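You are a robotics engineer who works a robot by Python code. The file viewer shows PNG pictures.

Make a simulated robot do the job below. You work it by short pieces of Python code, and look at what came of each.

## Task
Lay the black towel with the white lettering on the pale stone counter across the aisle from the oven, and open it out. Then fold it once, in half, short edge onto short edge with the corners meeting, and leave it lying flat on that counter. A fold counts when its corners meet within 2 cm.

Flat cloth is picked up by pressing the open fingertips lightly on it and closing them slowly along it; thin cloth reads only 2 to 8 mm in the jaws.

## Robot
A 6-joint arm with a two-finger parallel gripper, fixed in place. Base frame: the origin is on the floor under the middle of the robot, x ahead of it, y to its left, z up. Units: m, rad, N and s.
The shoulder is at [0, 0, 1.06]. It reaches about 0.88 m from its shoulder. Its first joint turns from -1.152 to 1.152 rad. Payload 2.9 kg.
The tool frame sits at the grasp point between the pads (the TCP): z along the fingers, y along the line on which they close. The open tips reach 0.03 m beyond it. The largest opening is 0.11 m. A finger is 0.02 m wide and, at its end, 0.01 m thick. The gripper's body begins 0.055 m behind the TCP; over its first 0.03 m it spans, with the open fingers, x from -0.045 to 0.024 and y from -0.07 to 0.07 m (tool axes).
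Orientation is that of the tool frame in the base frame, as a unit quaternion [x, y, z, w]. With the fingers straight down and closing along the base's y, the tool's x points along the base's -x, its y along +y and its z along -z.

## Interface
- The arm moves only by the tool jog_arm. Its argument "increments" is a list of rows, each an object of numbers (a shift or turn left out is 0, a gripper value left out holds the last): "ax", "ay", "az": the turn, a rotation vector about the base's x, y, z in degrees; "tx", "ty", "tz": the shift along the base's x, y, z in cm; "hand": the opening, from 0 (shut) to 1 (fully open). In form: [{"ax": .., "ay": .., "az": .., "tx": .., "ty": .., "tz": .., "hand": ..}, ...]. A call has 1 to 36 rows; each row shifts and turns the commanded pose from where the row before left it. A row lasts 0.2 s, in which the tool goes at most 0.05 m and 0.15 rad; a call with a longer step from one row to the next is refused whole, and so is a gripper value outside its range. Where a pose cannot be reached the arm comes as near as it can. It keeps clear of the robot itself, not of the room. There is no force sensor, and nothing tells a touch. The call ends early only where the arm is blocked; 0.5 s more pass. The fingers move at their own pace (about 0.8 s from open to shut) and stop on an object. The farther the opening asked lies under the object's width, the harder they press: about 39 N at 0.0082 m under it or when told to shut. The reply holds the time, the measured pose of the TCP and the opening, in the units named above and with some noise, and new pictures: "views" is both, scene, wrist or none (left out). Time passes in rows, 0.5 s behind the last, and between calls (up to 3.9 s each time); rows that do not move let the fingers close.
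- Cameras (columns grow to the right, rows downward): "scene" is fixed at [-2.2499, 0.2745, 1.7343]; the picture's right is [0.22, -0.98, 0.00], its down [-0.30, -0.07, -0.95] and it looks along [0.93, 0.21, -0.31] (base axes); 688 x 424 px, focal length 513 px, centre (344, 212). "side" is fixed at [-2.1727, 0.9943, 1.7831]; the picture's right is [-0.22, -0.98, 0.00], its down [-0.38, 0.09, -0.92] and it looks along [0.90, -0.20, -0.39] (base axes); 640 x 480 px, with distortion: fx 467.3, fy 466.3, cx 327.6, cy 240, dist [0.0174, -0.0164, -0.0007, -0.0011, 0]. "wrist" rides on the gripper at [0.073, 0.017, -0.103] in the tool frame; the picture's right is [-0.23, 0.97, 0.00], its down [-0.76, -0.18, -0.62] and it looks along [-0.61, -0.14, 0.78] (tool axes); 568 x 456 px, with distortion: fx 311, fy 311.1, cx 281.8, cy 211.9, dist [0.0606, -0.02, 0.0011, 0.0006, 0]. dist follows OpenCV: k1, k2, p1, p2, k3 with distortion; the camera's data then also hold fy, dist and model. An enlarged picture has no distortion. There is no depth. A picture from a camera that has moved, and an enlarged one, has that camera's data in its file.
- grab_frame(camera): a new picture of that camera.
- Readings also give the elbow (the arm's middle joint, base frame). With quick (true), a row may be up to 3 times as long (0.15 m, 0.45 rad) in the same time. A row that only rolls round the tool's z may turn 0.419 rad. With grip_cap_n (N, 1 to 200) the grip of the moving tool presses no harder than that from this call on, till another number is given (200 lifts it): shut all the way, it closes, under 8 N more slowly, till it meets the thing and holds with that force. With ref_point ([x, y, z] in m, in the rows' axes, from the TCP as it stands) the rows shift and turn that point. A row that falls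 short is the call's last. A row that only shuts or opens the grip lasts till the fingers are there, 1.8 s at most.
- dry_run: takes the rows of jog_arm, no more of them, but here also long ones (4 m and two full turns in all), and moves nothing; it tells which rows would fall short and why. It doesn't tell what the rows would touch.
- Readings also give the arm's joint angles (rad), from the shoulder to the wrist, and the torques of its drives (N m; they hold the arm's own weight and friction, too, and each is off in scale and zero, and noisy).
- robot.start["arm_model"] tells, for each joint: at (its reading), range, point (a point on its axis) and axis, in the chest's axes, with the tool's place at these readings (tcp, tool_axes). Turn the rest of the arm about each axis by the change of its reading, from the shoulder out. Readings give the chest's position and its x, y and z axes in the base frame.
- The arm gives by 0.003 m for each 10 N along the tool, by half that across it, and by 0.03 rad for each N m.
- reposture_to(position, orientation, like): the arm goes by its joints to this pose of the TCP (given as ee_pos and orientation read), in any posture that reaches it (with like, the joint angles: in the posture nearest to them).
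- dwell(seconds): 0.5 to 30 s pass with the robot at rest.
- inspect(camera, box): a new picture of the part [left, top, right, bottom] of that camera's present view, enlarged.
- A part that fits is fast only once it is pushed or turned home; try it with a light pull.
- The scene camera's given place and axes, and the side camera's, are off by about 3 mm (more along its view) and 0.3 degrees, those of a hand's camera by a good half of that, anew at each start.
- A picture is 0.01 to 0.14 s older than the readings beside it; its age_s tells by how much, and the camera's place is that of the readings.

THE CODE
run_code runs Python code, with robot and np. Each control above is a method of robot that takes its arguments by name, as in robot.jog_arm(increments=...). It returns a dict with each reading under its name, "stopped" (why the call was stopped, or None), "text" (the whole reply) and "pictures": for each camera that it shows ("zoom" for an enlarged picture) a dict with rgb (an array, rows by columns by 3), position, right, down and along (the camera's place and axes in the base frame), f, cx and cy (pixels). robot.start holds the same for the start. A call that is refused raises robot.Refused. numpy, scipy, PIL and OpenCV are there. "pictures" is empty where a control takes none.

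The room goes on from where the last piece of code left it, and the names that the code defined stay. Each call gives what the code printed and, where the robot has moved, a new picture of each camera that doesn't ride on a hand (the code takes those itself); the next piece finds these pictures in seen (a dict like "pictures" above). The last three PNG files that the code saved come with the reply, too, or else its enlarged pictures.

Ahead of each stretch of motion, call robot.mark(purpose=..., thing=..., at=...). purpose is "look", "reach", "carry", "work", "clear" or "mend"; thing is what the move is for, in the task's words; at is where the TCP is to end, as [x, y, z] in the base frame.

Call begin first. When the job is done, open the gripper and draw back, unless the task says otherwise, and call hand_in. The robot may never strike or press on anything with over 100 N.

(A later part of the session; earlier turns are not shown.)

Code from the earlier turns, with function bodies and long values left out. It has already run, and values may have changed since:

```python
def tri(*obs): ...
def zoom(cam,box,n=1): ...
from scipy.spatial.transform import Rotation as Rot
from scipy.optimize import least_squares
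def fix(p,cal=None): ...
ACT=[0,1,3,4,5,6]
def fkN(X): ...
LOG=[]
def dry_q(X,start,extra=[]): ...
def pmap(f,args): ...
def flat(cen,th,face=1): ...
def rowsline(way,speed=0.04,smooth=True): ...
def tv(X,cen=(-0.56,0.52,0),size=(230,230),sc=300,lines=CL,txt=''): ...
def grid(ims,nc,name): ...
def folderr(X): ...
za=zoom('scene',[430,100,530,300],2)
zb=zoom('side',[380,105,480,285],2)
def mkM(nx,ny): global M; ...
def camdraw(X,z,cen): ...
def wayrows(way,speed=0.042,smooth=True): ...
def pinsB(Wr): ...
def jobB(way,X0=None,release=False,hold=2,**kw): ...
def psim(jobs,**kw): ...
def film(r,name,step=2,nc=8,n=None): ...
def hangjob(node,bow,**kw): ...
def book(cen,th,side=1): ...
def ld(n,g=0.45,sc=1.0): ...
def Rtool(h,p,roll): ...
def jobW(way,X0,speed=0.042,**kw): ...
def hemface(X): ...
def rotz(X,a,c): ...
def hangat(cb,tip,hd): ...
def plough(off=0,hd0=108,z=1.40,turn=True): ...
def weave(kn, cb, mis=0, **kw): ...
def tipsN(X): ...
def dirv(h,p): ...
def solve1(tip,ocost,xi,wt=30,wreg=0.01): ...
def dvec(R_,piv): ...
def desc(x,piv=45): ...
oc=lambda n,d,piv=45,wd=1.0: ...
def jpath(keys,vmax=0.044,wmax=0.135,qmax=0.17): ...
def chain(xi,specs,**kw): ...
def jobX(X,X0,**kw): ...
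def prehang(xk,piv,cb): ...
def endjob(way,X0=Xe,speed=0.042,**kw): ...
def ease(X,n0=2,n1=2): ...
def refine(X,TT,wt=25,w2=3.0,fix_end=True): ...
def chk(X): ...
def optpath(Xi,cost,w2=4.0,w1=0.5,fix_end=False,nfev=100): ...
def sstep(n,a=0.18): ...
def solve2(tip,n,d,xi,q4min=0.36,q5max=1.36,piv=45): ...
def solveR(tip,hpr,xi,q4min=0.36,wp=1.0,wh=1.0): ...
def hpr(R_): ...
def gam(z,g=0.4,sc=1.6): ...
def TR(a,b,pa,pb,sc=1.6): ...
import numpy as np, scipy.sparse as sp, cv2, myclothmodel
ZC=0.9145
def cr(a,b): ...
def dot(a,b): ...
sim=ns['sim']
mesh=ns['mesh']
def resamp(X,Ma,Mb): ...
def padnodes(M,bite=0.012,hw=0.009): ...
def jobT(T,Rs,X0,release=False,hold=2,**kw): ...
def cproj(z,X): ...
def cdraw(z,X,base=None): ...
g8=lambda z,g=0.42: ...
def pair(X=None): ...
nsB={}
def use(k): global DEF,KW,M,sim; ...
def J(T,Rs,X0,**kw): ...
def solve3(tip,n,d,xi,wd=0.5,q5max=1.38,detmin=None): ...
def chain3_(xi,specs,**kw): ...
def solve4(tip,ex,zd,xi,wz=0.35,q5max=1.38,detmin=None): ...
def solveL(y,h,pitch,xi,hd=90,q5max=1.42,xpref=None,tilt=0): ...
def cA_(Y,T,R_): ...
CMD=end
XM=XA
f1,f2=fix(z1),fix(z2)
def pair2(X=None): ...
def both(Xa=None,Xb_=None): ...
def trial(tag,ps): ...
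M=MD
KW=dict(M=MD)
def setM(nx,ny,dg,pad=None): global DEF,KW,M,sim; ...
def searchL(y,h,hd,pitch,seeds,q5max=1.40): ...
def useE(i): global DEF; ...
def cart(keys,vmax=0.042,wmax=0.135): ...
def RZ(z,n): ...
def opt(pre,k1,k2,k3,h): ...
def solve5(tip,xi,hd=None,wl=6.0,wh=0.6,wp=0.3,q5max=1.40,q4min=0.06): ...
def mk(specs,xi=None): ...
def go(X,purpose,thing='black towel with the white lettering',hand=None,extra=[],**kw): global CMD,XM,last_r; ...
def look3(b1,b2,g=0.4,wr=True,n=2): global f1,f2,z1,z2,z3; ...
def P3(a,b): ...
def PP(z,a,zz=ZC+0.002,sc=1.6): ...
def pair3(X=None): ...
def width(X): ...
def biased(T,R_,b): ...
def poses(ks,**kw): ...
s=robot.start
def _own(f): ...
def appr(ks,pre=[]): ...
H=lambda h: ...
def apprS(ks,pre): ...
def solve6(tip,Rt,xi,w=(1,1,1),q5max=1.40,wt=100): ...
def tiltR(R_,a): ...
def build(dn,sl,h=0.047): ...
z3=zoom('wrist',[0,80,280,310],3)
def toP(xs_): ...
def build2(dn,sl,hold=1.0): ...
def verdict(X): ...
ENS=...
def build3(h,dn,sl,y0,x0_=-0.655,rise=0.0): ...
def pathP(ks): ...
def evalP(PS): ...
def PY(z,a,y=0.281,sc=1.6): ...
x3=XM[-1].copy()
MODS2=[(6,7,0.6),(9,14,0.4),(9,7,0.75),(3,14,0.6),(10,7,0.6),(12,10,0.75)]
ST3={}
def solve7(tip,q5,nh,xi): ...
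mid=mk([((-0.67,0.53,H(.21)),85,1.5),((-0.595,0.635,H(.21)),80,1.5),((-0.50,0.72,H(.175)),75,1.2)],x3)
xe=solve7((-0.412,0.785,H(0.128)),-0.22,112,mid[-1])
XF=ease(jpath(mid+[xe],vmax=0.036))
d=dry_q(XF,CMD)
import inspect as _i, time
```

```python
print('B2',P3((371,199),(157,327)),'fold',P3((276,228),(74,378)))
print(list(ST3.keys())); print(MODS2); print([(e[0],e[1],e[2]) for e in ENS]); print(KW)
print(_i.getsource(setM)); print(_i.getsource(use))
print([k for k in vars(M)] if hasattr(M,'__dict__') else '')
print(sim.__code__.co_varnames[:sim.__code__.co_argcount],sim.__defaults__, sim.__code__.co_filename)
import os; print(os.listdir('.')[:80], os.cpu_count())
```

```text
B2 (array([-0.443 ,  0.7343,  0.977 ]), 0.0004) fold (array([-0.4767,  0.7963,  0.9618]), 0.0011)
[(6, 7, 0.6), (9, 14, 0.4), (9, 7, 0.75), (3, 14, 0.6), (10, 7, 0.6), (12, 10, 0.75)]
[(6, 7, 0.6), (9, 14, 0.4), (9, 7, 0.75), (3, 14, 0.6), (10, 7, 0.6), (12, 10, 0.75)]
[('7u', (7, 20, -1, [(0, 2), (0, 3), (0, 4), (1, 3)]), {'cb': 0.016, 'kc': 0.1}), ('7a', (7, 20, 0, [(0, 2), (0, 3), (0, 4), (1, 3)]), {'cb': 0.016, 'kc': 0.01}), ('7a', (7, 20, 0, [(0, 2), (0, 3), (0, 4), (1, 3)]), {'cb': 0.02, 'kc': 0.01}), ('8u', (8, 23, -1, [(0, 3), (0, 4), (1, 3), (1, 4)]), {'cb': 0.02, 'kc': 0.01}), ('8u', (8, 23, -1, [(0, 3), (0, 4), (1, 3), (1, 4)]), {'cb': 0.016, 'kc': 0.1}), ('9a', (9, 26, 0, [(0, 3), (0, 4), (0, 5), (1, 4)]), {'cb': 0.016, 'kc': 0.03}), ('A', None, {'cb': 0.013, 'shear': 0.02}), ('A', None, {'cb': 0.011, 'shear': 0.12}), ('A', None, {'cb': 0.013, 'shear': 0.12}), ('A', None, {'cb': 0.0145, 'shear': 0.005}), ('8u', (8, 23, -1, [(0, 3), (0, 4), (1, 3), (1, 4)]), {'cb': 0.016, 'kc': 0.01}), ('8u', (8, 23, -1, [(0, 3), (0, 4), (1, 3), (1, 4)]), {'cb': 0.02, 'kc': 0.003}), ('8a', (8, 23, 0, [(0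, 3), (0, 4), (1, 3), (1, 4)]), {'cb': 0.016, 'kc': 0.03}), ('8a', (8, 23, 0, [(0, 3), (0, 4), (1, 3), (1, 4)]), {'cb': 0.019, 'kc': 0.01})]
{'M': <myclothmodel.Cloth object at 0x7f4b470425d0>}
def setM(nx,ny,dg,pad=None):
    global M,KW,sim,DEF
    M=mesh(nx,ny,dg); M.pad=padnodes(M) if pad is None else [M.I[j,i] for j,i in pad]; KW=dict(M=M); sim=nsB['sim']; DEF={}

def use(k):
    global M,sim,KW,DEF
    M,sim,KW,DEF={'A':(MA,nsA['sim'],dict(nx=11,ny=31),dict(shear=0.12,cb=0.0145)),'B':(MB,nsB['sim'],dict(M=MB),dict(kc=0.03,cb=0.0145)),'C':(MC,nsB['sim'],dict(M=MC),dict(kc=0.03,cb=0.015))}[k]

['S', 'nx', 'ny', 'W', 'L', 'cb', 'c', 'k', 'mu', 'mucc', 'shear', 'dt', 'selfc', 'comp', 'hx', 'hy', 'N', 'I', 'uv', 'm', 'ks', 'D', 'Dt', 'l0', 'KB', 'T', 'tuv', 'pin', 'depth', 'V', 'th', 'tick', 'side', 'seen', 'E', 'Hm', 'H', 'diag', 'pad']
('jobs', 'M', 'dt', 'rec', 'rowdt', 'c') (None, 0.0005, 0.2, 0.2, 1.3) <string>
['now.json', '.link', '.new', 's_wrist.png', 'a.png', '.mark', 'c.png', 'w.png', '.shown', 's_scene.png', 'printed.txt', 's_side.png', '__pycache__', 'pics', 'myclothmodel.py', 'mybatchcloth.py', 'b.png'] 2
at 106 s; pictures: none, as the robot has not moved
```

```python
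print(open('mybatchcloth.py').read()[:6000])
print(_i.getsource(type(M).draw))
for k in MODS2:
    useE(k[0]); X=ST3[k]; print(k,X.shape,[X[M.I[j,i]].round(3) for j,i in [(0,0),(0,-1),(-1,0),(-1,-1)]])
```

```text
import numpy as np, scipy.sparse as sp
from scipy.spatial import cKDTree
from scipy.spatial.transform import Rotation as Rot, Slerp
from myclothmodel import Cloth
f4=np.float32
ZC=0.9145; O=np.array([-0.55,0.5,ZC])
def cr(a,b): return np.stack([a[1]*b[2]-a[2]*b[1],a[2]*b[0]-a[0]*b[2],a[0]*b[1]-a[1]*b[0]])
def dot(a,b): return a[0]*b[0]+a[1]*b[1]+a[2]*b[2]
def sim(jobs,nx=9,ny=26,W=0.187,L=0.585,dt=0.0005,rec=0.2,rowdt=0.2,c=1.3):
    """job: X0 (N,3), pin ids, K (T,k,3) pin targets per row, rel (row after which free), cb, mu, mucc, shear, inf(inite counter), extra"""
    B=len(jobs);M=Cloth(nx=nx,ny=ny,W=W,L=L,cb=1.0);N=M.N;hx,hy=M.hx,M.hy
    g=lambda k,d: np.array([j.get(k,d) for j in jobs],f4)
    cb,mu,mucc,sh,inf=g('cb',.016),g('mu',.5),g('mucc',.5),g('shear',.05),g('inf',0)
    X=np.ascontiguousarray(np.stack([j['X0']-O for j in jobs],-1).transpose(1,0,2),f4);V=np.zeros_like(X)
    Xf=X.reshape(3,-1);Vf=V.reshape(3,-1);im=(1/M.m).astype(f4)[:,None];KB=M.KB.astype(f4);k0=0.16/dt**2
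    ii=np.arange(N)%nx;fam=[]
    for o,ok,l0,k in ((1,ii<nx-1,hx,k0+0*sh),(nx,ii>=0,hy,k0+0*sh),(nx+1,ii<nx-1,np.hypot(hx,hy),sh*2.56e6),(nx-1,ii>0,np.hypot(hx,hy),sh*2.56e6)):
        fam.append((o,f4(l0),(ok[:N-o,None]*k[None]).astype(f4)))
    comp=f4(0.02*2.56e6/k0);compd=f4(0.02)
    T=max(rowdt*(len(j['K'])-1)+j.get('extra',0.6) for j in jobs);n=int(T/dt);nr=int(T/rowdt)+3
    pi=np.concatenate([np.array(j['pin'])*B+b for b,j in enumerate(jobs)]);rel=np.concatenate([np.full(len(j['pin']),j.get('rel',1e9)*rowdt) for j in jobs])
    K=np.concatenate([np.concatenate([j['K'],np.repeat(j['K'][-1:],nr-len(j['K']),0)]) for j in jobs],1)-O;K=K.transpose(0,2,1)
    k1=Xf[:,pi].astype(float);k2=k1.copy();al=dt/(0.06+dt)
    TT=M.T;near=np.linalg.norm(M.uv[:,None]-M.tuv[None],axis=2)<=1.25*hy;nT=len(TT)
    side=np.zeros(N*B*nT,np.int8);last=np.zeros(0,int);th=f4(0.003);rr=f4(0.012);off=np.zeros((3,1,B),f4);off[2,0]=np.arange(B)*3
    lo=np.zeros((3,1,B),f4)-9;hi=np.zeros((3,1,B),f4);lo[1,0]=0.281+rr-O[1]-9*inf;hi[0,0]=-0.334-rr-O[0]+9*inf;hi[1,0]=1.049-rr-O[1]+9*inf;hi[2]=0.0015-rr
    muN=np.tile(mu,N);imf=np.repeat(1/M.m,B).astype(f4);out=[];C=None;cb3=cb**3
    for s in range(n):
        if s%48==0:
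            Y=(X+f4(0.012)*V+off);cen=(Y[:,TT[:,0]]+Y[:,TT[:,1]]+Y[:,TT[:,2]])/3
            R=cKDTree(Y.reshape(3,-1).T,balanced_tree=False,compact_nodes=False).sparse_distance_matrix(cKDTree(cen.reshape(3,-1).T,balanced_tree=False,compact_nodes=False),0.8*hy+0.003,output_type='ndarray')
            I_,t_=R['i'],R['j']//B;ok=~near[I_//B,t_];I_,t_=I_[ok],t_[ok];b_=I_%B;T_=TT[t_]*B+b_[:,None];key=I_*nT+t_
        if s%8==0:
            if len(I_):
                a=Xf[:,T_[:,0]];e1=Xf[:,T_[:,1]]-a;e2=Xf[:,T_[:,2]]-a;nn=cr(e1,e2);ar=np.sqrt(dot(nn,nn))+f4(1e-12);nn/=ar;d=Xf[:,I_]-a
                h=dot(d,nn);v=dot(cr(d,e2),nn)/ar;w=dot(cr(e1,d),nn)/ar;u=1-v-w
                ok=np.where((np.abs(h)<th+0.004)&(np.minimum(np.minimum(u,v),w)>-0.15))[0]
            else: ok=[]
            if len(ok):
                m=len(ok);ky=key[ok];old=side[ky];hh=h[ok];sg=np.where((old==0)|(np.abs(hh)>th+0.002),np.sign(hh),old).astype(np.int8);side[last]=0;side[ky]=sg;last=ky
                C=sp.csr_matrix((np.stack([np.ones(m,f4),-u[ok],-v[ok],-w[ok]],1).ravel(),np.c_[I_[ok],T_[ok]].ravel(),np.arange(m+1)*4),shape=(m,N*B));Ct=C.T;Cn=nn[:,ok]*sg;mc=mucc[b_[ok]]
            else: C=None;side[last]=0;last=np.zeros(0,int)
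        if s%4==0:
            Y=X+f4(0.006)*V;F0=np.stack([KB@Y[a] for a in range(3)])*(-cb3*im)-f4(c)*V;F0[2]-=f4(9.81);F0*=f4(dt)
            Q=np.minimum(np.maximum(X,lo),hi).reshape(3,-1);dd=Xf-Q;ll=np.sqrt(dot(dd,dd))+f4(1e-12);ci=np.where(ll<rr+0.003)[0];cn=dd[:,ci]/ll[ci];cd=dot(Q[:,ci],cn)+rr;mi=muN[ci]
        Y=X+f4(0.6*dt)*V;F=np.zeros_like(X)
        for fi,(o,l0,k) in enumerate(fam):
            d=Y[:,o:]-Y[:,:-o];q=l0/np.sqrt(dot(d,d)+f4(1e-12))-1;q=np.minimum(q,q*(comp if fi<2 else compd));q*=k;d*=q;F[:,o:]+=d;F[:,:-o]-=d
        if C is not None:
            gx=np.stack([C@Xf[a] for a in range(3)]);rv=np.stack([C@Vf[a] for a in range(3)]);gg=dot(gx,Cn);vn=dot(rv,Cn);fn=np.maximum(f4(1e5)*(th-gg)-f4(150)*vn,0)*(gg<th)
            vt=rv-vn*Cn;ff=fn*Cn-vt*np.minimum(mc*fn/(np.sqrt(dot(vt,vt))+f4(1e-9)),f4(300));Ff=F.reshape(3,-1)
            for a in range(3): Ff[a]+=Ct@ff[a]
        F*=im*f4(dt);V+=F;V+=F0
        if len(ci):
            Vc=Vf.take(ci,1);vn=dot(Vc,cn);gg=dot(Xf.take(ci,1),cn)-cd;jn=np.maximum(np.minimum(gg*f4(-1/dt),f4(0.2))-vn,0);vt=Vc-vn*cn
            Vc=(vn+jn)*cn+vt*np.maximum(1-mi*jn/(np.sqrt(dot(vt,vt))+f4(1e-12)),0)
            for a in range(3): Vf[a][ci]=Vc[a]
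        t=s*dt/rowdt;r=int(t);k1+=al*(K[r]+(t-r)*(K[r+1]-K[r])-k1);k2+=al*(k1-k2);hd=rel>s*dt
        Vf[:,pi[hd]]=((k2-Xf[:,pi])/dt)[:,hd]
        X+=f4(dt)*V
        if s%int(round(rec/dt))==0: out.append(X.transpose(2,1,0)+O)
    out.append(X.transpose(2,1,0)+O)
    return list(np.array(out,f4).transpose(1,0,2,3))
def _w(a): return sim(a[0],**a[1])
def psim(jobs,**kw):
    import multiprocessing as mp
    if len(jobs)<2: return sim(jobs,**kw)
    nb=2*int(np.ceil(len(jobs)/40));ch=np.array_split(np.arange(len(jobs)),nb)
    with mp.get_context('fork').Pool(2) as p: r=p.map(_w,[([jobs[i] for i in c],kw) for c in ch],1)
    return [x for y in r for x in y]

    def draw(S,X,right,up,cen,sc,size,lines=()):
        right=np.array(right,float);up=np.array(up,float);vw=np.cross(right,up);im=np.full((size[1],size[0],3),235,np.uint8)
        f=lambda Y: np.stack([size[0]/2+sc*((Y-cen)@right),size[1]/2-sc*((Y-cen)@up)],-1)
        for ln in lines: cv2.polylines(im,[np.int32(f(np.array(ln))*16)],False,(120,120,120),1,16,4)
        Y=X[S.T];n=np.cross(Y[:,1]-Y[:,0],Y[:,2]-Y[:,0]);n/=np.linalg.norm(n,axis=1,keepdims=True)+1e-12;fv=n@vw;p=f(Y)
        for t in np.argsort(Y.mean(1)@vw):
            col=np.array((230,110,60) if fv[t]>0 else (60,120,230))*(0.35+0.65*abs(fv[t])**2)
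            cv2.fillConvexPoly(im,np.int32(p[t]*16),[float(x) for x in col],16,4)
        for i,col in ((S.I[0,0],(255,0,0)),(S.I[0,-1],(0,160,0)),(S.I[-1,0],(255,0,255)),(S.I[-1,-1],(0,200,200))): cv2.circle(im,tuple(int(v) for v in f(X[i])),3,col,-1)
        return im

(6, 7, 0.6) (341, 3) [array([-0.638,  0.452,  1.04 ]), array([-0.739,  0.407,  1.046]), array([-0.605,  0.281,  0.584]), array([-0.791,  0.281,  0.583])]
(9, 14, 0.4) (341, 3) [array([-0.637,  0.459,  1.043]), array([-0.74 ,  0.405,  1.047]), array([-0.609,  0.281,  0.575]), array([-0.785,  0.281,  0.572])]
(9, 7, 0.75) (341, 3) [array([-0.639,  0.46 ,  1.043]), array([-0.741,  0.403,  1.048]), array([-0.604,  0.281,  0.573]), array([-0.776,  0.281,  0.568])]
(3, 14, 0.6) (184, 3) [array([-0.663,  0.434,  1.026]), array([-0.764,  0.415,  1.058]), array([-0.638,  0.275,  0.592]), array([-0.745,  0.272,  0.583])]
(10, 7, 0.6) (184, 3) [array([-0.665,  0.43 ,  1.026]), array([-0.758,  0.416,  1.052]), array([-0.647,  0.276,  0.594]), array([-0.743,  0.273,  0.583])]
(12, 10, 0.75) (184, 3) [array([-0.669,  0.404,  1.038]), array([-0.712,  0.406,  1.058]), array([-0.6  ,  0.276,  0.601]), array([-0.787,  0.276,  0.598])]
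at 106 s; pictures: none, as the robot has not moved
```

```python
print(XF[0].round(3),XF[-1].round(3),len(XF),np.abs(XF-XM).max())
TF,RF=tipsN(XF); NOW={}
t0=time.time()
def pmap(fn,args):
    import pickle
    h=args[1::2]; rd,wr=os.pipe(); pid=os.fork()
    if pid==0:
        try:
            os.close(rd)
            with os.fdopen(wr,'wb') as f: pickle.dump([fn(a) for a in h],f)
        finally: os._exit(0)
    os.close(wr); a=[fn(x) for x in args[0::2]]
    with os.fdopen(rd,'rb') as f: b=pickle.load(f)
    os.waitpid(pid,0); o=[None]*len(args); o[0::2]=a; o[1::2]=b; return o
def _f(k):
    useE(k[0]); return sim([J(TF,RF,ST3[k],mu=k[2],mucc=k[2])],**KW)[0][-1]
for k,X in zip(MODS2,pmap(_f,MODS2)): NOW[k]=X
print(time.time()-t0)
def camdraw(X,f,size=(340,210),sc=0.5,sh=(0,0)):
    P=X-np.array(f['position']); d=P@f['along']; p=np.c_[(P@f['right'])/d*f['f']+f['cx'],(P@f['down'])/d*f['f']+f['cy']]*sc-np.array(sh)
    im=np.full((size[1],size[0],3),235,np.uint8); Y=X[M.T]; n=np.cross(Y[:,1]-Y[:,0],Y[:,2]-Y[:,0]); n/=np.linalg.norm(n,axis=1,keepdims=True)+1e-12; fv=n@np.array(f['along'])
    for t in np.argsort(-d[M.T].mean(1)):
        col=np.array((230,110,60) if fv[t]<0 else (60,120,230))*(0.35+0.65*abs(fv[t])**2); cv2.fillConvexPoly(im,np.int32(p[M.T[t]]*16),[float(x) for x in col],16,4)
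    return im
ims=[]
for k in MODS2:
    useE(k[0]); X=NOW[k]; print(k,[X[M.I[j,i]].round(3) for j,i in [(0,0),(0,-1),(-1,0),(-1,-1)]])
    ims+=[camdraw(X,f1,sc=0.65,sh=(90,20)),camdraw(X,f2,sc=0.65,sh=(10,50)),tv(X,size=(340,210),sc=400,cen=(-0.52,0.58,0),txt=str(k))]
grid(ims,3,'a.png')
```

```text
[ 0.286 -1.46   0.06  -0.929 -0.298 -1.448] [ 1.027 -1.46   0.06  -0.22  -0.67  -1.689] 18 0.0
27.434707403182983
(6, 7, 0.6) [array([-0.337,  0.765,  0.992], dtype=float32), array([-0.433,  0.804,  0.995], dtype=float32), array([-0.551,  0.277,  0.895], dtype=float32), array([-0.721,  0.346,  0.916], dtype=float32)]
(9, 14, 0.4) [array([-0.338,  0.783,  0.992], dtype=float32), array([-0.43 ,  0.726,  0.982], dtype=float32), array([-0.538,  0.276,  0.895], dtype=float32), array([-0.711,  0.338,  0.916], dtype=float32)]
(9, 7, 0.75) [array([-0.348,  0.782,  0.985], dtype=float32), array([-0.444,  0.724,  0.986], dtype=float32), array([-0.555,  0.275,  0.883], dtype=float32), array([-0.727,  0.329,  0.916], dtype=float32)]
(3, 14, 0.6) [array([-0.365,  0.757,  0.974], dtype=float32), array([-0.476,  0.734,  1.003], dtype=float32), array([-0.58 ,  0.286,  0.912], dtype=float32), array([-0.699,  0.336,  0.916], dtype=float32)]
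(10, 7, 0.6) [array([-0.374,  0.745,  0.974], dtype=float32), array([-0.464,  0.733,  0.99 ], dtype=float32), array([-0.579,  0.288,  0.913], dtype=float32), array([-0.7  ,  0.337,  0.916], dtype=float32)]
(12, 10, 0.75) [array([-0.409,  0.729,  0.986], dtype=float32), array([-0.447,  0.741,  0.977], dtype=float32), array([-0.564,  0.285,  0.911], dtype=float32), array([-0.73 ,  0.368,  0.916], dtype=float32)]
at 106 s; pictures: a.png
```

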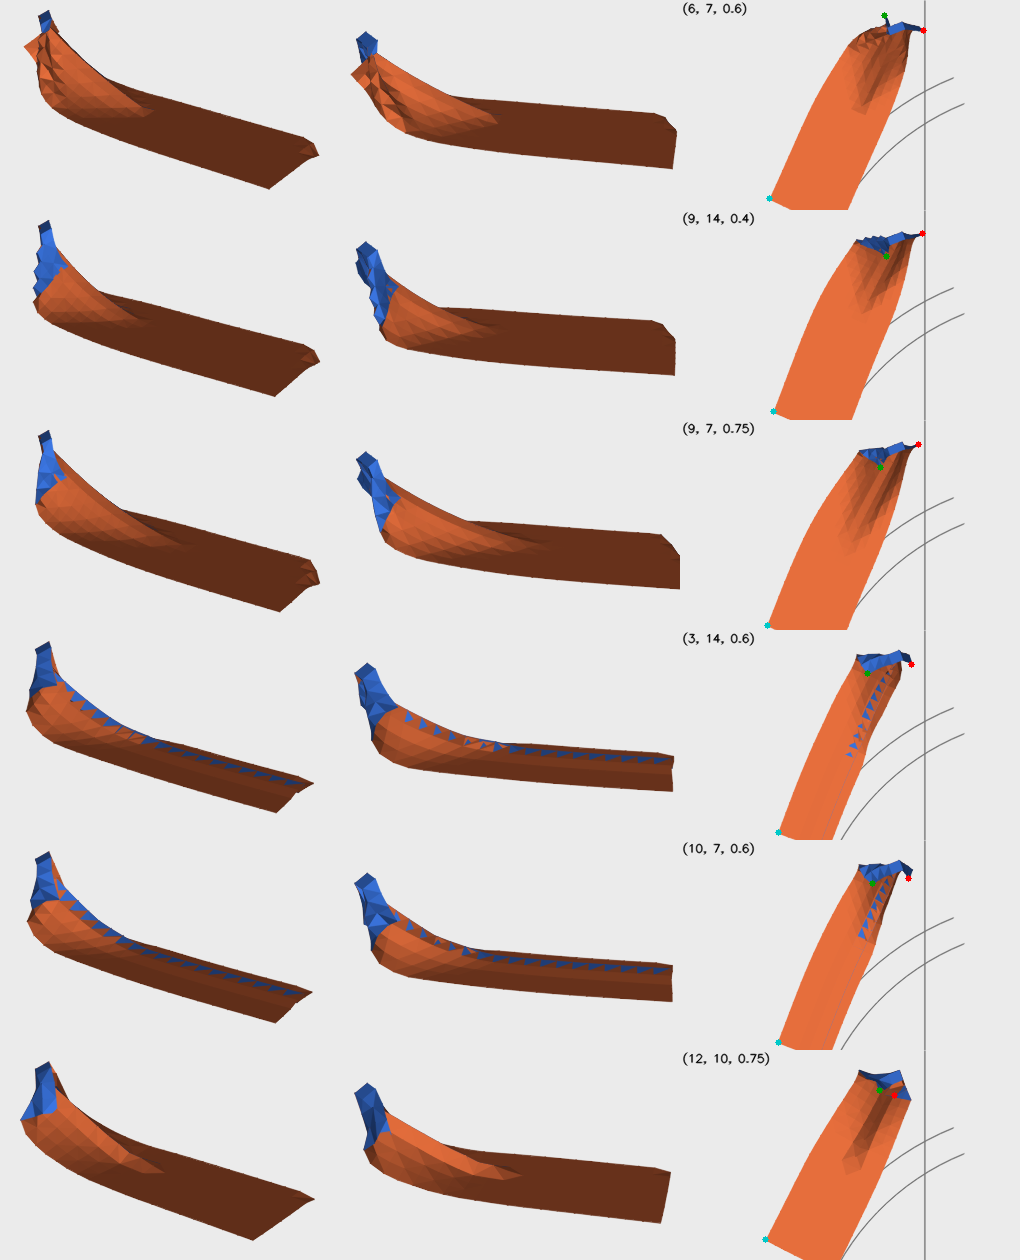

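```python
am=s['arm_model']; 
print(np.array(am['range']).round(3).tolist())
for rows,kw,r in LOG:
    q=np.array(r['joint angles'] if 'joint angles' in r else r.get('joint_angles')); x=q[ACT]; p,R_,_=fkN(x[None])
    print(q.round(3), 'read-fk',((np.array(r['ee_pos'])-p[0])*1000).round(1))
# dry runs to low vertical poses
xc=XM[-1]
for q2,q4 in [(-1.46,0.06),(-1.46,0.042),(-1.47,0.042),(-1.48,0.042),(-1.49,0.042),(-1.46,0.0),(-1.50,0.042)]:
    xe=np.array([0.72,q2,q4,0.0,0,-1.57]); 
    from scipy.optimize import minimize_scalar
    o=minimize_scalar(lambda a: tipsN(np.r_[xe[:4],a,xe[5]])[0][0,2],bounds=(-2,-1),method='bounded'); xe[4]=o.x
    X=jpath([xc,np.r_[0.85,-1.46,0.06,-0.1,-1.1,-1.6],xe])
    print(q2,q4,desc(xe,0),'r',np.hypot(*tipsN(xe)[0][0,:2]).round(3),'|',dry_q(X[1:],CMD)[:230])
```

```text
[[-1.117, 1.117], [-1.466, 2.059], [0.0, 0.0], [0.035, 2.566], [-1.466, 1.466], [-2.007, 2.007], [-3.002, 3.002]]
[-0.613  0.473  0.     2.461 -1.091 -1.979  0.365] read-fk [ 0.1 -0.2 -0.2]
[-0.578  0.564  0.     2.265 -1.065 -1.984  0.347] read-fk [ 0.8 -0.8 -0.7]
[-0.517 -0.4    0.     1.518  0.469  0.11   1.367] read-fk [-0.1  0.1 -0.5]
[ 0.019 -0.538  0.     1.407  0.269  0.295  1.375] read-fk [ 0.8 -0.   0.5]
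[ 0.829 -1.094  0.     1.408  0.682 -1.337 -0.105] read-fk [-0.3  0.7 -0.4]
[ 0.567 -1.414  0.     0.311  1.075 -1.862  0.63 ] read-fk [-0.7  0.1  0.1]
[ 1.098 -1.117  0.     0.246  0.089 -0.368 -0.377] read-fk [ 0.2 -1.  -0.4]
[-0.077 -1.253  0.     0.819 -1.22  -0.227 -2.63 ] read-fk [-0.8 -0.1 -0.7]
[-0.058 -1.386  0.     0.098 -1.391 -0.871 -1.951] read-fk [ 1.   0.7 -0.2]
[ 0.36  -1.464  0.     0.07  -0.878 -0.862 -1.707] read-fk [ 0.3 -0.1 -0.8]
[ 0.019 -1.403  0.     0.021 -1.367 -1.061 -1.758] read-fk [-0.1 -0.5 -0.5]
[ 0.412 -1.478  0.     0.106 -0.422 -0.909 -1.398] read-fk [ 0.3 -1.  -0.7]
[ 0.024 -1.417  0.     0.056 -1.4   -1.07  -1.799] read-fk [0.3 0.5 0.3]
[ 0.286 -1.475  0.     0.099 -0.935 -0.312 -1.47 ] read-fk [-0.6  0.2 -0.5]
[ 1.028 -1.456  0.     0.054 -0.215 -0.667 -1.686] read-fk [-0.   0.1  0.4]
-1.46 0.06 tip [-0.507  0.445  0.923] h 0.009 z(308, -90) n(139, 0) d(308, -90) q[ 0.72 -1.46  0.06  0.   -1.74 -1.57] det 1.5 r 0.675 | every row is in reach
-1.46 0.042 tip [-0.508  0.445  0.917] h 0.003 z(308, -90) n(139, 0) d(308, -90) q[ 0.72 -1.46  0.04  0.   -1.72 -1.57] det 1.5 r 0.675 | every row is in reach
-1.47 0.042 tip [-0.508  0.446  0.911] h -0.004 z(308, -90) n(139, 0) d(308, -90) q[ 0.72 -1.47  0.04  0.   -1.71 -1.57] det 1.4 r 0.676 | would fall short: row 9 (row 9: joint 2, 3 at its end (1 is at the shoulder); short by 0.011 m and 0.052 rad; no clear posture reaches the last pose from here)
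-1.48 0.042 tip [-0.509  0.446  0.904] h -0.011 z(308, -90) n(139, 0) d(308, -90) q[ 0.72 -1.48  0.04  0.   -1.7  -1.57] det 1.3 r 0.677 | would fall short: row 8, 9 (row 8: joint 2, 3 at its end (1 is at the shoulder); short by 0.012 m and 0.052 rad; no clear posture reaches the last pose from here)
-1.49 0.042 tip [-0.509  0.447  0.897] h -0.017 z(307, -90) n(139, 0) d(307, -90) q[ 0.72 -1.49  0.04  0.   -1.69 -1.57] det 1.2 r 0.678 | would fall short: row 8, 9 (row 8: joint 2, 3 at its end (1 is at the shoulder); short by 0.034 m and 0.14 rad; no clear posture reaches the last pose from here)
-1.46 0.0 tip [-0.508  0.446  0.904] h -0.010 z(307, -90) n(139, 0) d(307, -90) q[ 0.72 -1.46  0.    0.   -1.68 -1.57] det 1.5 r 0.676 | would fall short: row 8, 9 (row 8: joint 2, 3 at its end (1 is at the shoulder); short by 0.012 m and 0.052 rad; no clear posture reaches the last pose from here)
-1.5 0.042 tip [-0.51   0.447  0.89 ] h -0.024 z(307, -90) n(139, 0) d(307, -90) q[ 0.72 -1.5   0.04  0.   -1.68 -1.57] det 1.1 r 0.678 | would fall short: row 7, 8, 9 (row 7: joint 2, 3 at its end (1 is at the shoulder); short by 0.012 m and 0.052 rad; no clear posture reaches the last pose from here)
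at 106 s; pictures: scene, side
```

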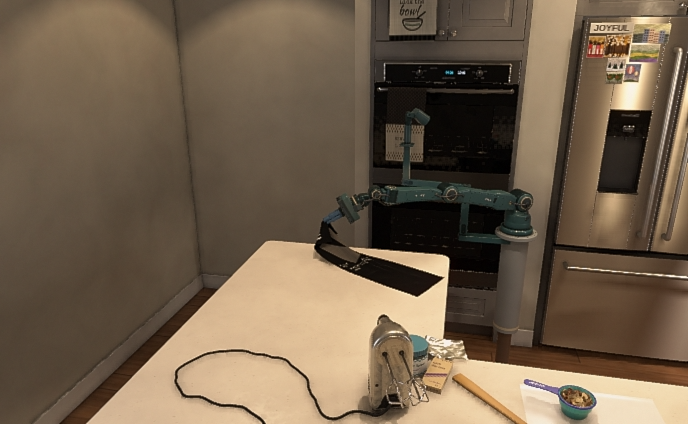

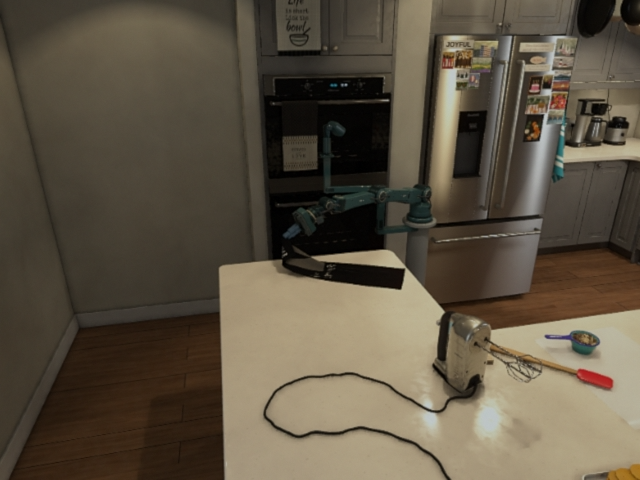

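```python
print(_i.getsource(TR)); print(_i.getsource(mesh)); 
za=zoom('scene',[300,210,380,275],3); zb=zoom('side',[275,230,345,285],3); fa,fb=fix(za),fix(zb)
gam(za,0.35,1.6).save('a.png'); gam(zb,0.35,1.6).save('b.png')
print({k:v for k,v in z3.items() if k!='rgb'})
```

```text
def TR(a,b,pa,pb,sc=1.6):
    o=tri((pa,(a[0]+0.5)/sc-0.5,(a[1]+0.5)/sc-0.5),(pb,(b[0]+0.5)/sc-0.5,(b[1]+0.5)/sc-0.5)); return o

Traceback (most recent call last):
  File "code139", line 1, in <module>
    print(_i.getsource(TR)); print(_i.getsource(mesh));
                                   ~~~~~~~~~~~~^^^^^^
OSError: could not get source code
at 106 s; pictures: none, as the robot has not moved
```

```python
za=zoom('scene',[300,210,380,275],3); zb=zoom('side',[275,230,345,285],3); fa,fb=fix(za),fix(zb)
gam(za,0.35,1.6).save('a.png'); gam(zb,0.35,1.6).save('b.png')
print({k:v for k,v in z3.items() if k!='rgb'})
print(nsB.keys()); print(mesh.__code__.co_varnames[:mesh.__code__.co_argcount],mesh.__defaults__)
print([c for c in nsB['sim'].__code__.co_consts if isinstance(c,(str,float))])
```

```text
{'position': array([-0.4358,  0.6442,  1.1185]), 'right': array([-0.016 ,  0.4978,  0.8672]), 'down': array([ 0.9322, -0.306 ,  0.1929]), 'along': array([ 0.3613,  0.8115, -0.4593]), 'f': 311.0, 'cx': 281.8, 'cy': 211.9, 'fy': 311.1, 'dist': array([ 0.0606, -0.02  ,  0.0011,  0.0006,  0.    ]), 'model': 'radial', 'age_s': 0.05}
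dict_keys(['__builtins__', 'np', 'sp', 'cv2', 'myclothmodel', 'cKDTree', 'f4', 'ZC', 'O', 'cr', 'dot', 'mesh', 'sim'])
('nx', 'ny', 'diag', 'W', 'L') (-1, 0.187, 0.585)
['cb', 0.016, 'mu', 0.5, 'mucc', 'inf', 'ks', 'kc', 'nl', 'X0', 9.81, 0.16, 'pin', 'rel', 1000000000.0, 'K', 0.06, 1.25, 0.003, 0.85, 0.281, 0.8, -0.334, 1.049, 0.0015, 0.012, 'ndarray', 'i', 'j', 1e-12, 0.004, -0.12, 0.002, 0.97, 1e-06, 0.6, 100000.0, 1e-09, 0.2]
at 106 s; pictures: a.png, b.png
```

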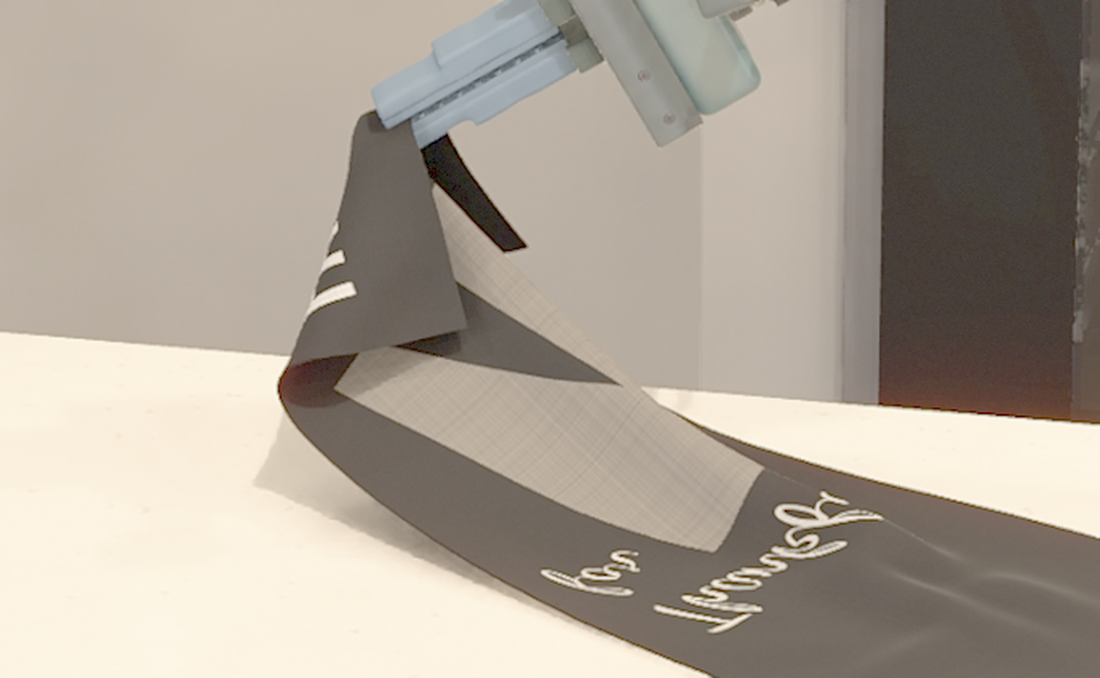

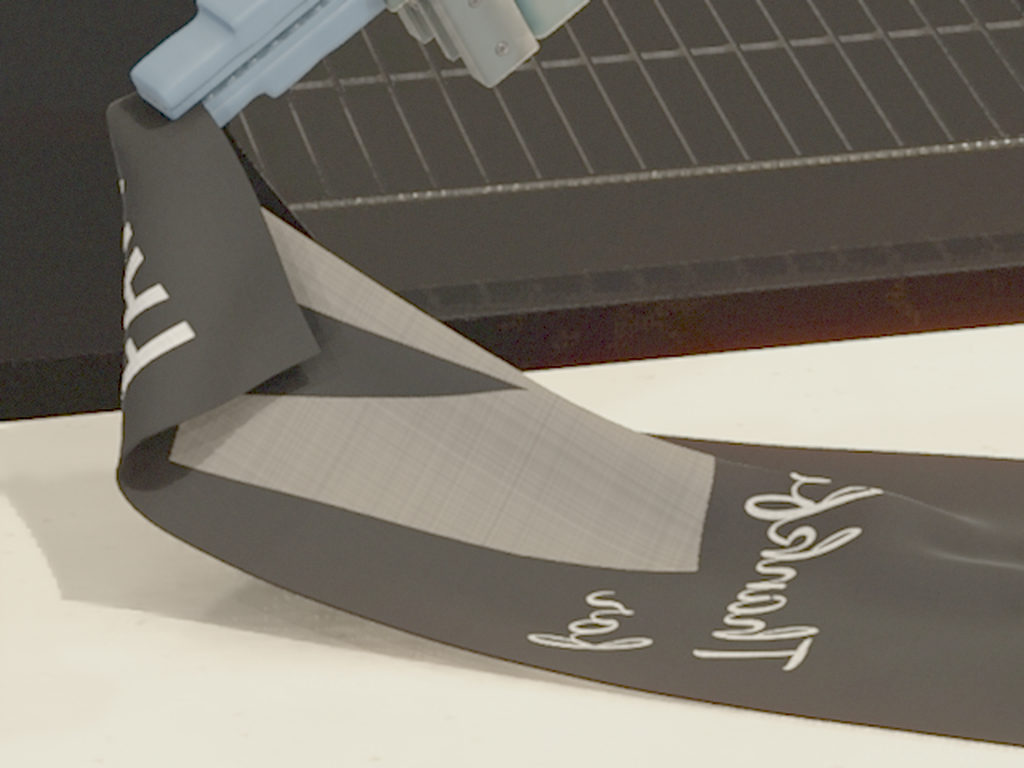

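```python
OBS={}
for n_,a,b in [('B2',(467,329),(319,351)),('leg',(335,389),(171,460)),('crotch',(620,384),(527,389)),('wo',(717,551),(697,570)),('wi',(765,470),(716,457)),('fold',(279,390),(119,478))]:
    o=TR(a,b,fa,fb); OBS[n_]=o[0]; print(n_,o[0].round(4),round(o[1][0],4),'h',round(o[0][2]-ZC,4))
for a,w in [((527,247),(247,441)),((527,247),(328,473)),((505,251),(247,441)),((505,251),(328,473)),((467,329),(204,150))]:
    o=tri((fa,(a[0]+.5)/1.6-.5,(a[1]+.5)/1.6-.5),(z3,w[0]/2,w[1]/2)); print(a,w,o[0].round(4),np.round(o[1],4))
print(tipsN(XF)[0].round(3))
```

```text
B2 [-0.4424  0.7339  0.9778] 0.0001 h 0.0633
leg [-0.4593  0.7811  0.9557] 0.0003 h 0.0412
crotch [-0.4514  0.6733  0.9639] 0.0005 h 0.0494
wo [-0.4855  0.6293  0.9155] 0.0004 h 0.001
wi [-0.4565  0.6171  0.9372] 0.0001 h 0.0227
fold [-0.4752  0.7984  0.9597] 0.0008 h 0.0452
(527, 247) (247, 441) [-0.3773  0.7262  0.9866] [0. 0.]
(527, 247) (328, 473) [-0.3644  0.7358  0.9872] [0.0086 0.0086]
(505, 251) (247, 441) [-0.3743  0.7331  0.9814] [0.0031 0.0031]
(505, 251) (328, 473) [-0.3598  0.7438  0.9812] [0.0059 0.0059]
(467, 329) (204, 150) [-0.44    0.7347  0.9768] [0.0003 0.0003]
[[-0.697  0.44   1.105]
 [-0.696  0.45   1.108]
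 [-0.692  0.47   1.113]
 [-0.684  0.499  1.12 ]
 [-0.671  0.528  1.124]
 [-0.655  0.555  1.126]
 [-0.637  0.582  1.126]
 [-0.618  0.607  1.126]
 [-0.598  0.632  1.125]
 [-0.576  0.655  1.12 ]
 [-0.554  0.676  1.111]
 [-0.53   0.696  1.101]
 [-0.506  0.715  1.091]
 [-0.482  0.734  1.083]
 [-0.457  0.75   1.072]
 [-0.432  0.764  1.057]
 [-0.415  0.771  1.047]
 [-0.406  0.774  1.042]]
at 106 s; pictures: none, as the robot has not moved
```

```python
OBS['B1']=np.array([-0.3773,0.7262,0.9866]); A1=np.array([-0.5441,0.2933]); A2=np.array([-0.7113,0.3752]); Ac=(A1+A2)/2; uu=dirv(63.8,0)[:2]
def Rflat(th): # tool frame whose pad lies in the flat towel at end B
    z=-dirv(th,0); x=dirv(th+90,0); return np.c_[x,np.cross(z,x),z]
print(RF[-1].round(2), Rflat(63.8).round(2))
def leadin(back=0.07):
    cen=Ac+uu*(0.2925-back); X0=flat(cen,63.8); t0_=np.r_[cen+uu*(0.2925-0.011),ZC+0.0015]
    Rv=RZ((63.8,-89.9),63.8); Rv=Rv if Rv[:,0]@Rflat(63.8)[:,0]>0 else Rv@np.diag([-1,-1,1.])
    T,Rs=cart([(t0_,Rflat(63.8)),(np.r_[t0_[:2]-0.06*uu,ZC+0.09],Rv),(TF[12]+[0,-0.02,-0.02],RF[12])],vmax=0.05,wmax=0.4)
    return np.r_[T,TF[13:]],np.r_[Rs,RF[13:]],X0
def ptsurf(p,X):
    Y=X[M.T]; w=np.array([(a,b,1-a-b) for a in np.linspace(0,1,7) for b in np.linspace(0,1,7) if a+b<=1+1e-9]); S_=np.einsum('kj,tja->tka',w,Y).reshape(-1,3); return np.linalg.norm(S_-p,axis=1).min()
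def fiterr(X):
    e=[np.linalg.norm(X[M.I[0,-1]]-OBS['B2']),np.linalg.norm(X[M.I[0,0]]-OBS['B1'])]+[ptsurf(OBS[k],X) for k in ('leg','crotch','wo','wi','fold')]
    e.append(((X[M.I[-1,0],:2]+X[M.I[-1,-1],:2])/2-Ac)@uu); return np.array(e)
MESH={'7u-':(7,20,-1,[(0,2),(0,3),(0,4),(1,3)]),'7u+':(7,20,1,[(0,2),(0,3),(0,4),(1,3)]),'7a':(7,20,0,[(0,2),(0,3),(0,4),(1,3)]),'8u-':(8,23,-1,[(0,3),(0,4),(1,3),(1,4)]),'8u+':(8,23,1,[(0,3),(0,4),(1,3),(1,4)]),'8a':(8,23,0,[(0,3),(0,4),(1,3),(1,4)]),'9a':(9,26,0,[(0,3),(0,4),(0,5),(1,4)])}
def _f(mk_):
    setM(*MESH[mk_]); T,Rs,X0=leadin(); ps=[dict(cb=cb,kc=kc,mu=mu,mucc=mu) for cb in (0.016,0.02,0.025) for kc in (0.01,0.2) for mu in (0.3,0.7)]
    r=sim([jobT(T,Rs,X0,inf=1,**p) for p in ps],**KW); return [(mk_,p,x[-1],fiterr(x[-1])) for p,x in zip(ps,r)]
t0=time.time(); FIT=[x for y in pmap(_f,list(MESH)) for x in y]; print(time.time()-t0)
FIT.sort(key=lambda f: np.linalg.norm(f[3]))
for f in FIT[:22]: print(f[0],f[1],(f[3]*1000).round(0))
ims=[]
for f in FIT[:8]:
    setM(*MESH[f[0]]); ims+=[camdraw(f[2],fa,sc=0.45,size=(310,215)),camdraw(f[2],fb,sc=0.45,size=(290,215))]
ims=[np.hstack(ims[i:i+2]) for i in range(0,16,2)]; grid(ims,2,'a.png')
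```

```text
[[-0.93 -0.23 -0.3 ]
 [-0.37  0.43  0.82]
 [-0.07  0.87 -0.48]] [[-0.9   0.   -0.44]
 [ 0.44  0.   -0.9 ]
 [ 0.   -1.   -0.  ]]
46.63127088546753
8u- {'cb': 0.016, 'kc': 0.01, 'mu': 0.7, 'mucc': 0.7} [ 25.  25.  15.   2.  22.  11.  23. -25.]
8u- {'cb': 0.02, 'kc': 0.01, 'mu': 0.3, 'mucc': 0.3} [32. 46.  9. 34.  2. 21. 17. -5.]
8u- {'cb': 0.016, 'kc': 0.2, 'mu': 0.3, 'mucc': 0.3} [16. 51.  3. 48.  2. 21.  8. 14.]
8u- {'cb': 0.02, 'kc': 0.01, 'mu': 0.7, 'mucc': 0.7} [ 42.  52.  16.   4.  20.   9.  22. -25.]
8a {'cb': 0.016, 'kc': 0.01, 'mu': 0.3, 'mucc': 0.3} [65. 33.  6. 28.  2. 21. 14. -0.]
8u- {'cb': 0.025, 'kc': 0.01, 'mu': 0.3, 'mucc': 0.3} [55. 54.  9. 36.  2. 21. 15. -5.]
8u+ {'cb': 0.016, 'kc': 0.2, 'mu': 0.7, 'mucc': 0.7} [ 62.  53.  16.   3.  13.  16.  23. -17.]
8u+ {'cb': 0.016, 'kc': 0.01, 'mu': 0.3, 'mucc': 0.3} [72. 45.  9. 18.  8. 21. 11. -6.]
7u- {'cb': 0.016, 'kc': 0.01, 'mu': 0.3, 'mucc': 0.3} [35. 68. 16. 40.  2. 21. 21. -5.]
8u+ {'cb': 0.016, 'kc': 0.01, 'mu': 0.7, 'mucc': 0.7} [ 75.  39.  11.   3.  19.  17.  13. -23.]
9a {'cb': 0.025, 'kc': 0.01, 'mu': 0.7, 'mucc': 0.7} [ 19.  73.  27.  11.  13.  14.  28. -33.]
9a {'cb': 0.016, 'kc': 0.01, 'mu': 0.7, 'mucc': 0.7} [ 25.  73.  20.   9.  16.  17.  28. -34.]
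8u- {'cb': 0.025, 'kc': 0.01, 'mu': 0.7, 'mucc': 0.7} [ 66.  52.  20.   9.  15.   9.  23. -24.]
8a {'cb': 0.016, 'kc': 0.01, 'mu': 0.7, 'mucc': 0.7} [ 68.  57.  16.   2.  15.  14.  17. -17.]
9a {'cb': 0.02, 'kc': 0.01, 'mu': 0.7, 'mucc': 0.7} [ 22.  74.  29.   8.  17.  15.  29. -34.]
9a {'cb': 0.016, 'kc': 0.01, 'mu': 0.3, 'mucc': 0.3} [ 15.  83.  18.  28.   2.  21.  21. -15.]
8a {'cb': 0.02, 'kc': 0.01, 'mu': 0.7, 'mucc': 0.7} [ 72.  53.  17.   3.  15.  13.  15. -17.]
8u+ {'cb': 0.02, 'kc': 0.2, 'mu': 0.7, 'mucc': 0.7} [ 67.  59.  19.   2.  13.  15.  21. -15.]
8u+ {'cb': 0.016, 'kc': 0.2, 'mu': 0.3, 'mucc': 0.3} [67. 59. 14. 24.  2. 21. 14. -2.]
7a {'cb': 0.025, 'kc': 0.01, 'mu': 0.7, 'mucc': 0.7} [ 27.  82.  19.  14.  10.  20.  24. -18.]
7a {'cb': 0.016, 'kc': 0.2, 'mu': 0.3, 'mucc': 0.3} [61. 69. 19. 11.  2. 19. 17. -6.]
7u+ {'cb': 0.025, 'kc': 0.2, 'mu': 0.7, 'mucc': 0.7} [ 13.  84.  29.  20.   2.  21.  26. -15.]
at 106 s; pictures: a.png
```

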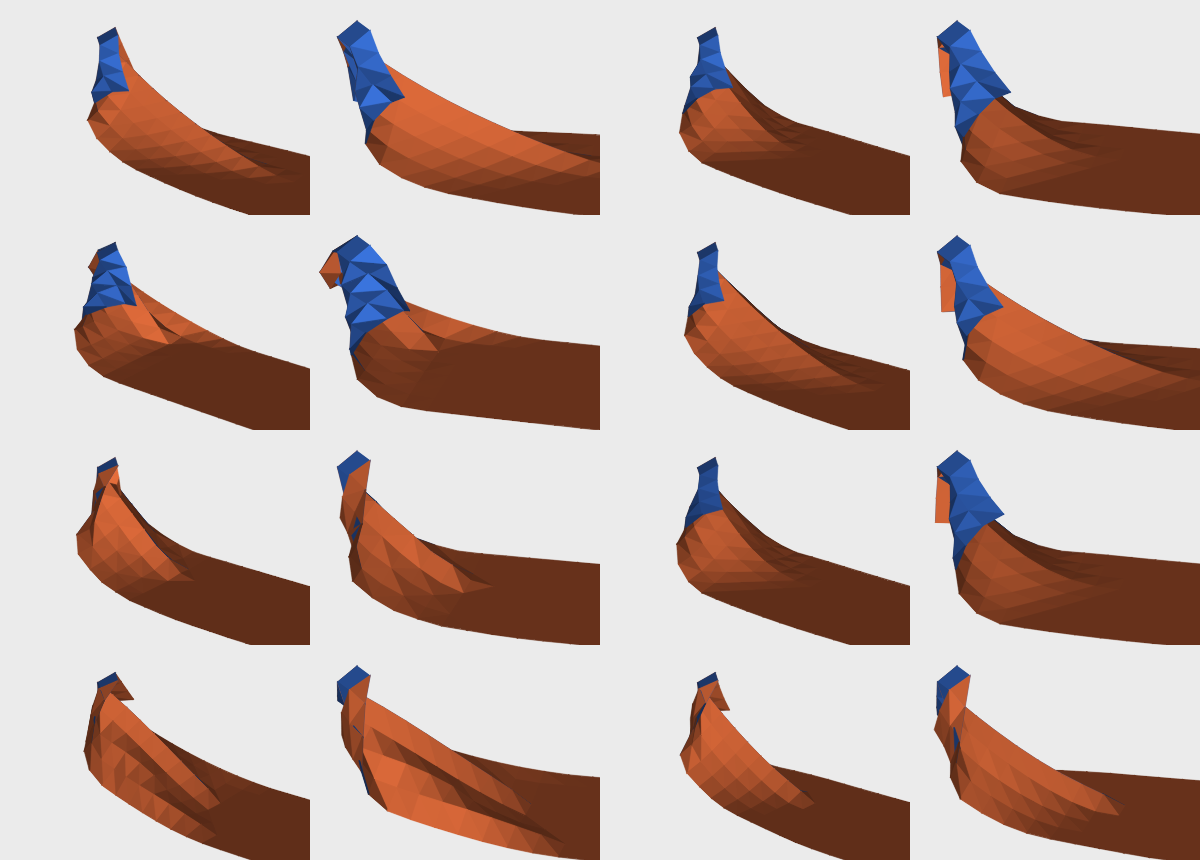

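```python
def lowest(xy,xi,q4=0.05,q1max=1.105):
    def f(v):
        x=np.array([v[0],-1.46,q4,v[1],v[2],xi[5]]); return (tipsN(x)[0][0,:2]-xy).tolist()+[0.01*v[1]]
    o=least_squares(f,[min(xi[0],q1max-1e-3),xi[3],xi[4]],bounds=([-1,-1.44,-1.99],[q1max,1.44,0])); x=np.array([o.x[0],-1.46,q4,o.x[1],o.x[2],xi[5]])
    o2=least_squares(lambda a: tipsN(np.r_[x[:5],a])[1][0,2,0],x[5]); x[5]=o2.x[0]; return x
for th in (64,60,56,52,48,44):
    for d in (0.50,0.53,0.55):
        xy=Ac+d*dirv(th,0)[:2]; x=lowest(xy,xc); print(th,d,desc(x,0))
```

```text
64 0.5 tip [-0.409  0.784  1.052] h 0.137 z(118, -25) n(118, 65) d(118, -25) q[ 1.09 -1.46  0.05 -0.   -0.61 -1.57] det -7.0
64 0.53 tip [-0.395  0.811  1.107] h 0.193 z(115, -11) n(115, 79) d(115, -11) q[ 1.1  -1.46  0.05 -0.04 -0.35 -1.58] det -8.0
64 0.55 tip [-0.383  0.82   1.151] h 0.236 z(112, 0) n(112, 90) d(112, 0) q[ 1.1  -1.46  0.05 -0.09 -0.16 -1.59] det -8.5
60 0.5 tip [-0.378  0.767  1.006] h 0.092 z(115, -39) n(115, 51) d(115, -39) q[ 1.1  -1.46  0.05 -0.03 -0.84 -1.58] det -5.7
60 0.53 tip [-0.363  0.793  1.033] h 0.118 z(110, -31) n(110, 59) d(110, -31) q[ 1.1  -1.46  0.05 -0.14 -0.7  -1.6 ] det -6.4
60 0.55 tip [-0.353  0.811  1.059] h 0.144 z(107, -24) n(107, 66) d(107, -24) q[ 1.1  -1.46  0.05 -0.19 -0.57 -1.6 ] det -6.9
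56 0.5 tip [-0.348  0.749  0.977] h 0.062 z(110, -49) n(110, 41) d(110, -49) q[ 1.1  -1.46  0.05 -0.14 -1.01 -1.6 ] det -4.2
56 0.53 tip [-0.331  0.774  0.995] h 0.080 z(104, -42) n(104, 48) d(104, -42) q[ 1.1  -1.46  0.05 -0.25 -0.9  -1.63] det -4.6
56 0.55 tip [-0.32   0.79   1.011] h 0.097 z(101, -37) n(101, 53) d(101, -37) q[ 1.1  -1.46  0.05 -0.32 -0.8  -1.63] det -5.0
52 0.5 tip [-0.32   0.728  0.956] h 0.041 z(105, -58) n(105, 32) d(105, -58) q[ 1.1  -1.46  0.05 -0.27 -1.16 -1.65] det -2.4
52 0.53 tip [-0.302  0.752  0.969] h 0.055 z(99, -51) n(99, 39) d(99, -51) q[ 1.1  -1.46  0.05 -0.4  -1.05 -1.67] det -2.4
52 0.55 tip [-0.289  0.768  0.982] h 0.067 z(95, -47) n(95, 43) d(95, -47) q[ 1.1  -1.46  0.05 -0.46 -0.96 -1.68] det -2.6
48 0.5 tip [-0.293  0.706  0.94 ] h 0.026 z(100, -65) n(100, 25) d(100, -65) q[ 1.1  -1.46  0.05 -0.45 -1.29 -1.74] det 0.2
48 0.53 tip [-0.273  0.728  0.951] h 0.037 z(92, -59) n(92, 31) d(92, -59) q[ 1.1  -1.46  0.05 -0.58 -1.17 -1.74] det 0.6
48 0.55 tip [-0.26   0.743  0.961] h 0.046 z(88, -54) n(88, 36) d(88, -54) q[ 1.1  -1.46  0.05 -0.65 -1.09 -1.74] det 0.5
44 0.5 tip [-0.269  0.682  0.93 ] h 0.015 z(95, -71) n(95, 19) d(95, -71) q[ 1.1  -1.46  0.05 -0.7  -1.39 -1.9 ] det 4.1
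44 0.53 tip [-0.247  0.703  0.938] h 0.024 z(85, -65) n(85, 25) d(85, -65) q[ 1.1  -1.46  0.05 -0.82 -1.26 -1.85] det 4.5
44 0.55 tip [-0.233  0.717  0.946] h 0.032 z(80, -61) n(80, 29) d(80, -61) q[ 1.1  -1.46  0.05 -0.87 -1.18 -1.82] det 4.2
at 106 s; pictures: none, as the robot has not moved
```

```python
def leadin2(back=0.07):
    cen=Ac+uu*(0.2925-back); X0=flat(cen,63.8); t0_=np.r_[cen+uu*(0.2925-0.011),ZC+0.0015]
    Rv=RZ((63.8,-89.9),63.8); Rv=Rv if Rv[:,0]@Rflat(63.8)[:,0]>0 else Rv@np.diag([-1,-1,1.])
    Rf=Rot.from_rotvec(-np.radians(85)*Rv[:,0]).as_matrix()@Rv
    if Rf[:2,2]@uu<0: Rf=Rot.from_rotvec(np.radians(85)*Rv[:,0]).as_matrix()@Rv
    T,Rs=cart([(t0_,Rflat(63.8)),(np.r_[t0_[:2]-0.10*uu,ZC+0.09],Rv),(np.r_[t0_[:2]-0.2*uu,ZC+0.14],Rf),(np.r_[t0_[:2]-0.08*uu,ZC+0.165],Rf),(TF[14],RF[14])],vmax=0.06,wmax=0.4)
    return np.r_[T,TF[15:]],np.r_[Rs,RF[15:]],X0
def _f(mk_):
    if mk_=='A':
        use('A'); ps=[dict(cb=cb,shear=sh,mu=mu,mucc=mu) for cb,sh in ((0.0145,0.005),(0.013,0.02),(0.017,0.02)) for mu in (0.35,0.7)]
    else:
        setM(*MESH[mk_]); ps=[dict(cb=cb,kc=kc,mu=mu,mucc=mu) for cb in (0.014,0.017,0.021) for kc in (0.01,0.1) for mu in (0.35,0.7)]
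    T,Rs,X0=leadin2()
    r=sim([jobT(T,Rs,X0,inf=1,**p) for p in ps],**KW); return [(mk_,p,x[-1],fiterr(x[-1])) for p,x in zip(ps,r)]
t0=time.time(); FIT=[x for y in pmap(_f,list(MESH)+['A']) for x in y]; print(time.time()-t0)
FIT.sort(key=lambda f: np.linalg.norm(f[3]))
def sel(k): use('A') if k=='A' else setM(*MESH[k])
for f in FIT[:24]: print(f[0],f[1],(f[3]*1000).round(0))
ims=[]
for f in FIT[:8]:
    sel(f[0]); ims+=[camdraw(f[2],fa,sc=0.45,size=(310,215)),camdraw(f[2],fb,sc=0.45,size=(290,215))]
ims=[np.hstack(ims[i:i+2]) for i in range(0,16,2)]; grid(ims,2,'a.png')
```

```text
43.16755747795105
8u- {'cb': 0.014, 'kc': 0.01, 'mu': 0.35, 'mucc': 0.35} [ 7. 30. 10. 27.  3. 21. 21. -7.]
8u- {'cb': 0.014, 'kc': 0.1, 'mu': 0.7, 'mucc': 0.7} [18. 23. 16. 31.  2. 20. 25. -6.]
8u- {'cb': 0.014, 'kc': 0.01, 'mu': 0.7, 'mucc': 0.7} [ 21.  31.  18.   6.  18.  13.  23. -23.]
7u- {'cb': 0.014, 'kc': 0.01, 'mu': 0.35, 'mucc': 0.35} [19. 33. 17. 31.  2. 21. 22. -9.]
8u+ {'cb': 0.014, 'kc': 0.01, 'mu': 0.7, 'mucc': 0.7} [ 21.  38.  13.   3.  17.  15.  26. -22.]
8u+ {'cb': 0.014, 'kc': 0.01, 'mu': 0.35, 'mucc': 0.35} [16. 42. 12. 12.  9. 20. 31. -9.]
8u- {'cb': 0.017, 'kc': 0.01, 'mu': 0.7, 'mucc': 0.7} [ 31.  37.  15.   4.  20.  13.  22. -23.]
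8u+ {'cb': 0.017, 'kc': 0.01, 'mu': 0.7, 'mucc': 0.7} [ 24.  43.  13.   2.  19.  13.  25. -23.]
7u- {'cb': 0.014, 'kc': 0.1, 'mu': 0.35, 'mucc': 0.35} [18. 32. 13. 46.  2. 21. 23.  5.]
9a {'cb': 0.014, 'kc': 0.1, 'mu': 0.35, 'mucc': 0.35} [  8.  32.  25.  40.   1.  21.  30. -11.]
A {'cb': 0.013, 'shear': 0.02, 'mu': 0.35, 'mucc': 0.35} [ 29.  45.  16.  22.   2.  21.  26. -14.]
7u- {'cb': 0.014, 'kc': 0.01, 'mu': 0.7, 'mucc': 0.7} [ 32.  34.  25.  11.  17.  14.  33. -26.]
9a {'cb': 0.017, 'kc': 0.1, 'mu': 0.35, 'mucc': 0.35} [ 12.  33.  25.  43.   2.  21.  31. -10.]
7u- {'cb': 0.017, 'kc': 0.1, 'mu': 0.35, 'mucc': 0.35} [36. 26. 12. 47.  2. 21. 26. 10.]
8u+ {'cb': 0.014, 'kc': 0.1, 'mu': 0.7, 'mucc': 0.7} [ 23.  63.  15.   2.  10.  16.  18. -14.]
8a {'cb': 0.014, 'kc': 0.1, 'mu': 0.7, 'mucc': 0.7} [ 62.  23.  17.   5.  10.  14.  22. -13.]
8a {'cb': 0.017, 'kc': 0.01, 'mu': 0.35, 'mucc': 0.35} [50. 27.  7. 40.  2. 21. 17.  1.]
A {'cb': 0.013, 'shear': 0.02, 'mu': 0.7, 'mucc': 0.7} [ 20.  53.  22.   2.  14.   7.  30. -29.]
8u- {'cb': 0.017, 'kc': 0.01, 'mu': 0.35, 'mucc': 0.35} [ 27.  65.   7.  12.   5.  20.  12. -12.]
8a {'cb': 0.014, 'kc': 0.01, 'mu': 0.35, 'mucc': 0.35} [63. 24.  5. 31.  1. 21. 14.  1.]
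8a {'cb': 0.017, 'kc': 0.1, 'mu': 0.7, 'mucc': 0.7} [ 66.  23.  18.   7.   9.  15.  23. -13.]
7a {'cb': 0.021, 'kc': 0.1, 'mu': 0.35, 'mucc': 0.35} [29. 53. 20. 43.  2. 21. 20.  1.]
7u+ {'cb': 0.017, 'kc': 0.01, 'mu': 0.7, 'mucc': 0.7} [ 18.  69.  16.   7.  21.  15.  20. -25.]
7a {'cb': 0.014, 'kc': 0.1, 'mu': 0.7, 'mucc': 0.7} [ 56.  43.  25.  15.   4.  20.  24. -14.]
at 106 s; pictures: a.png
```

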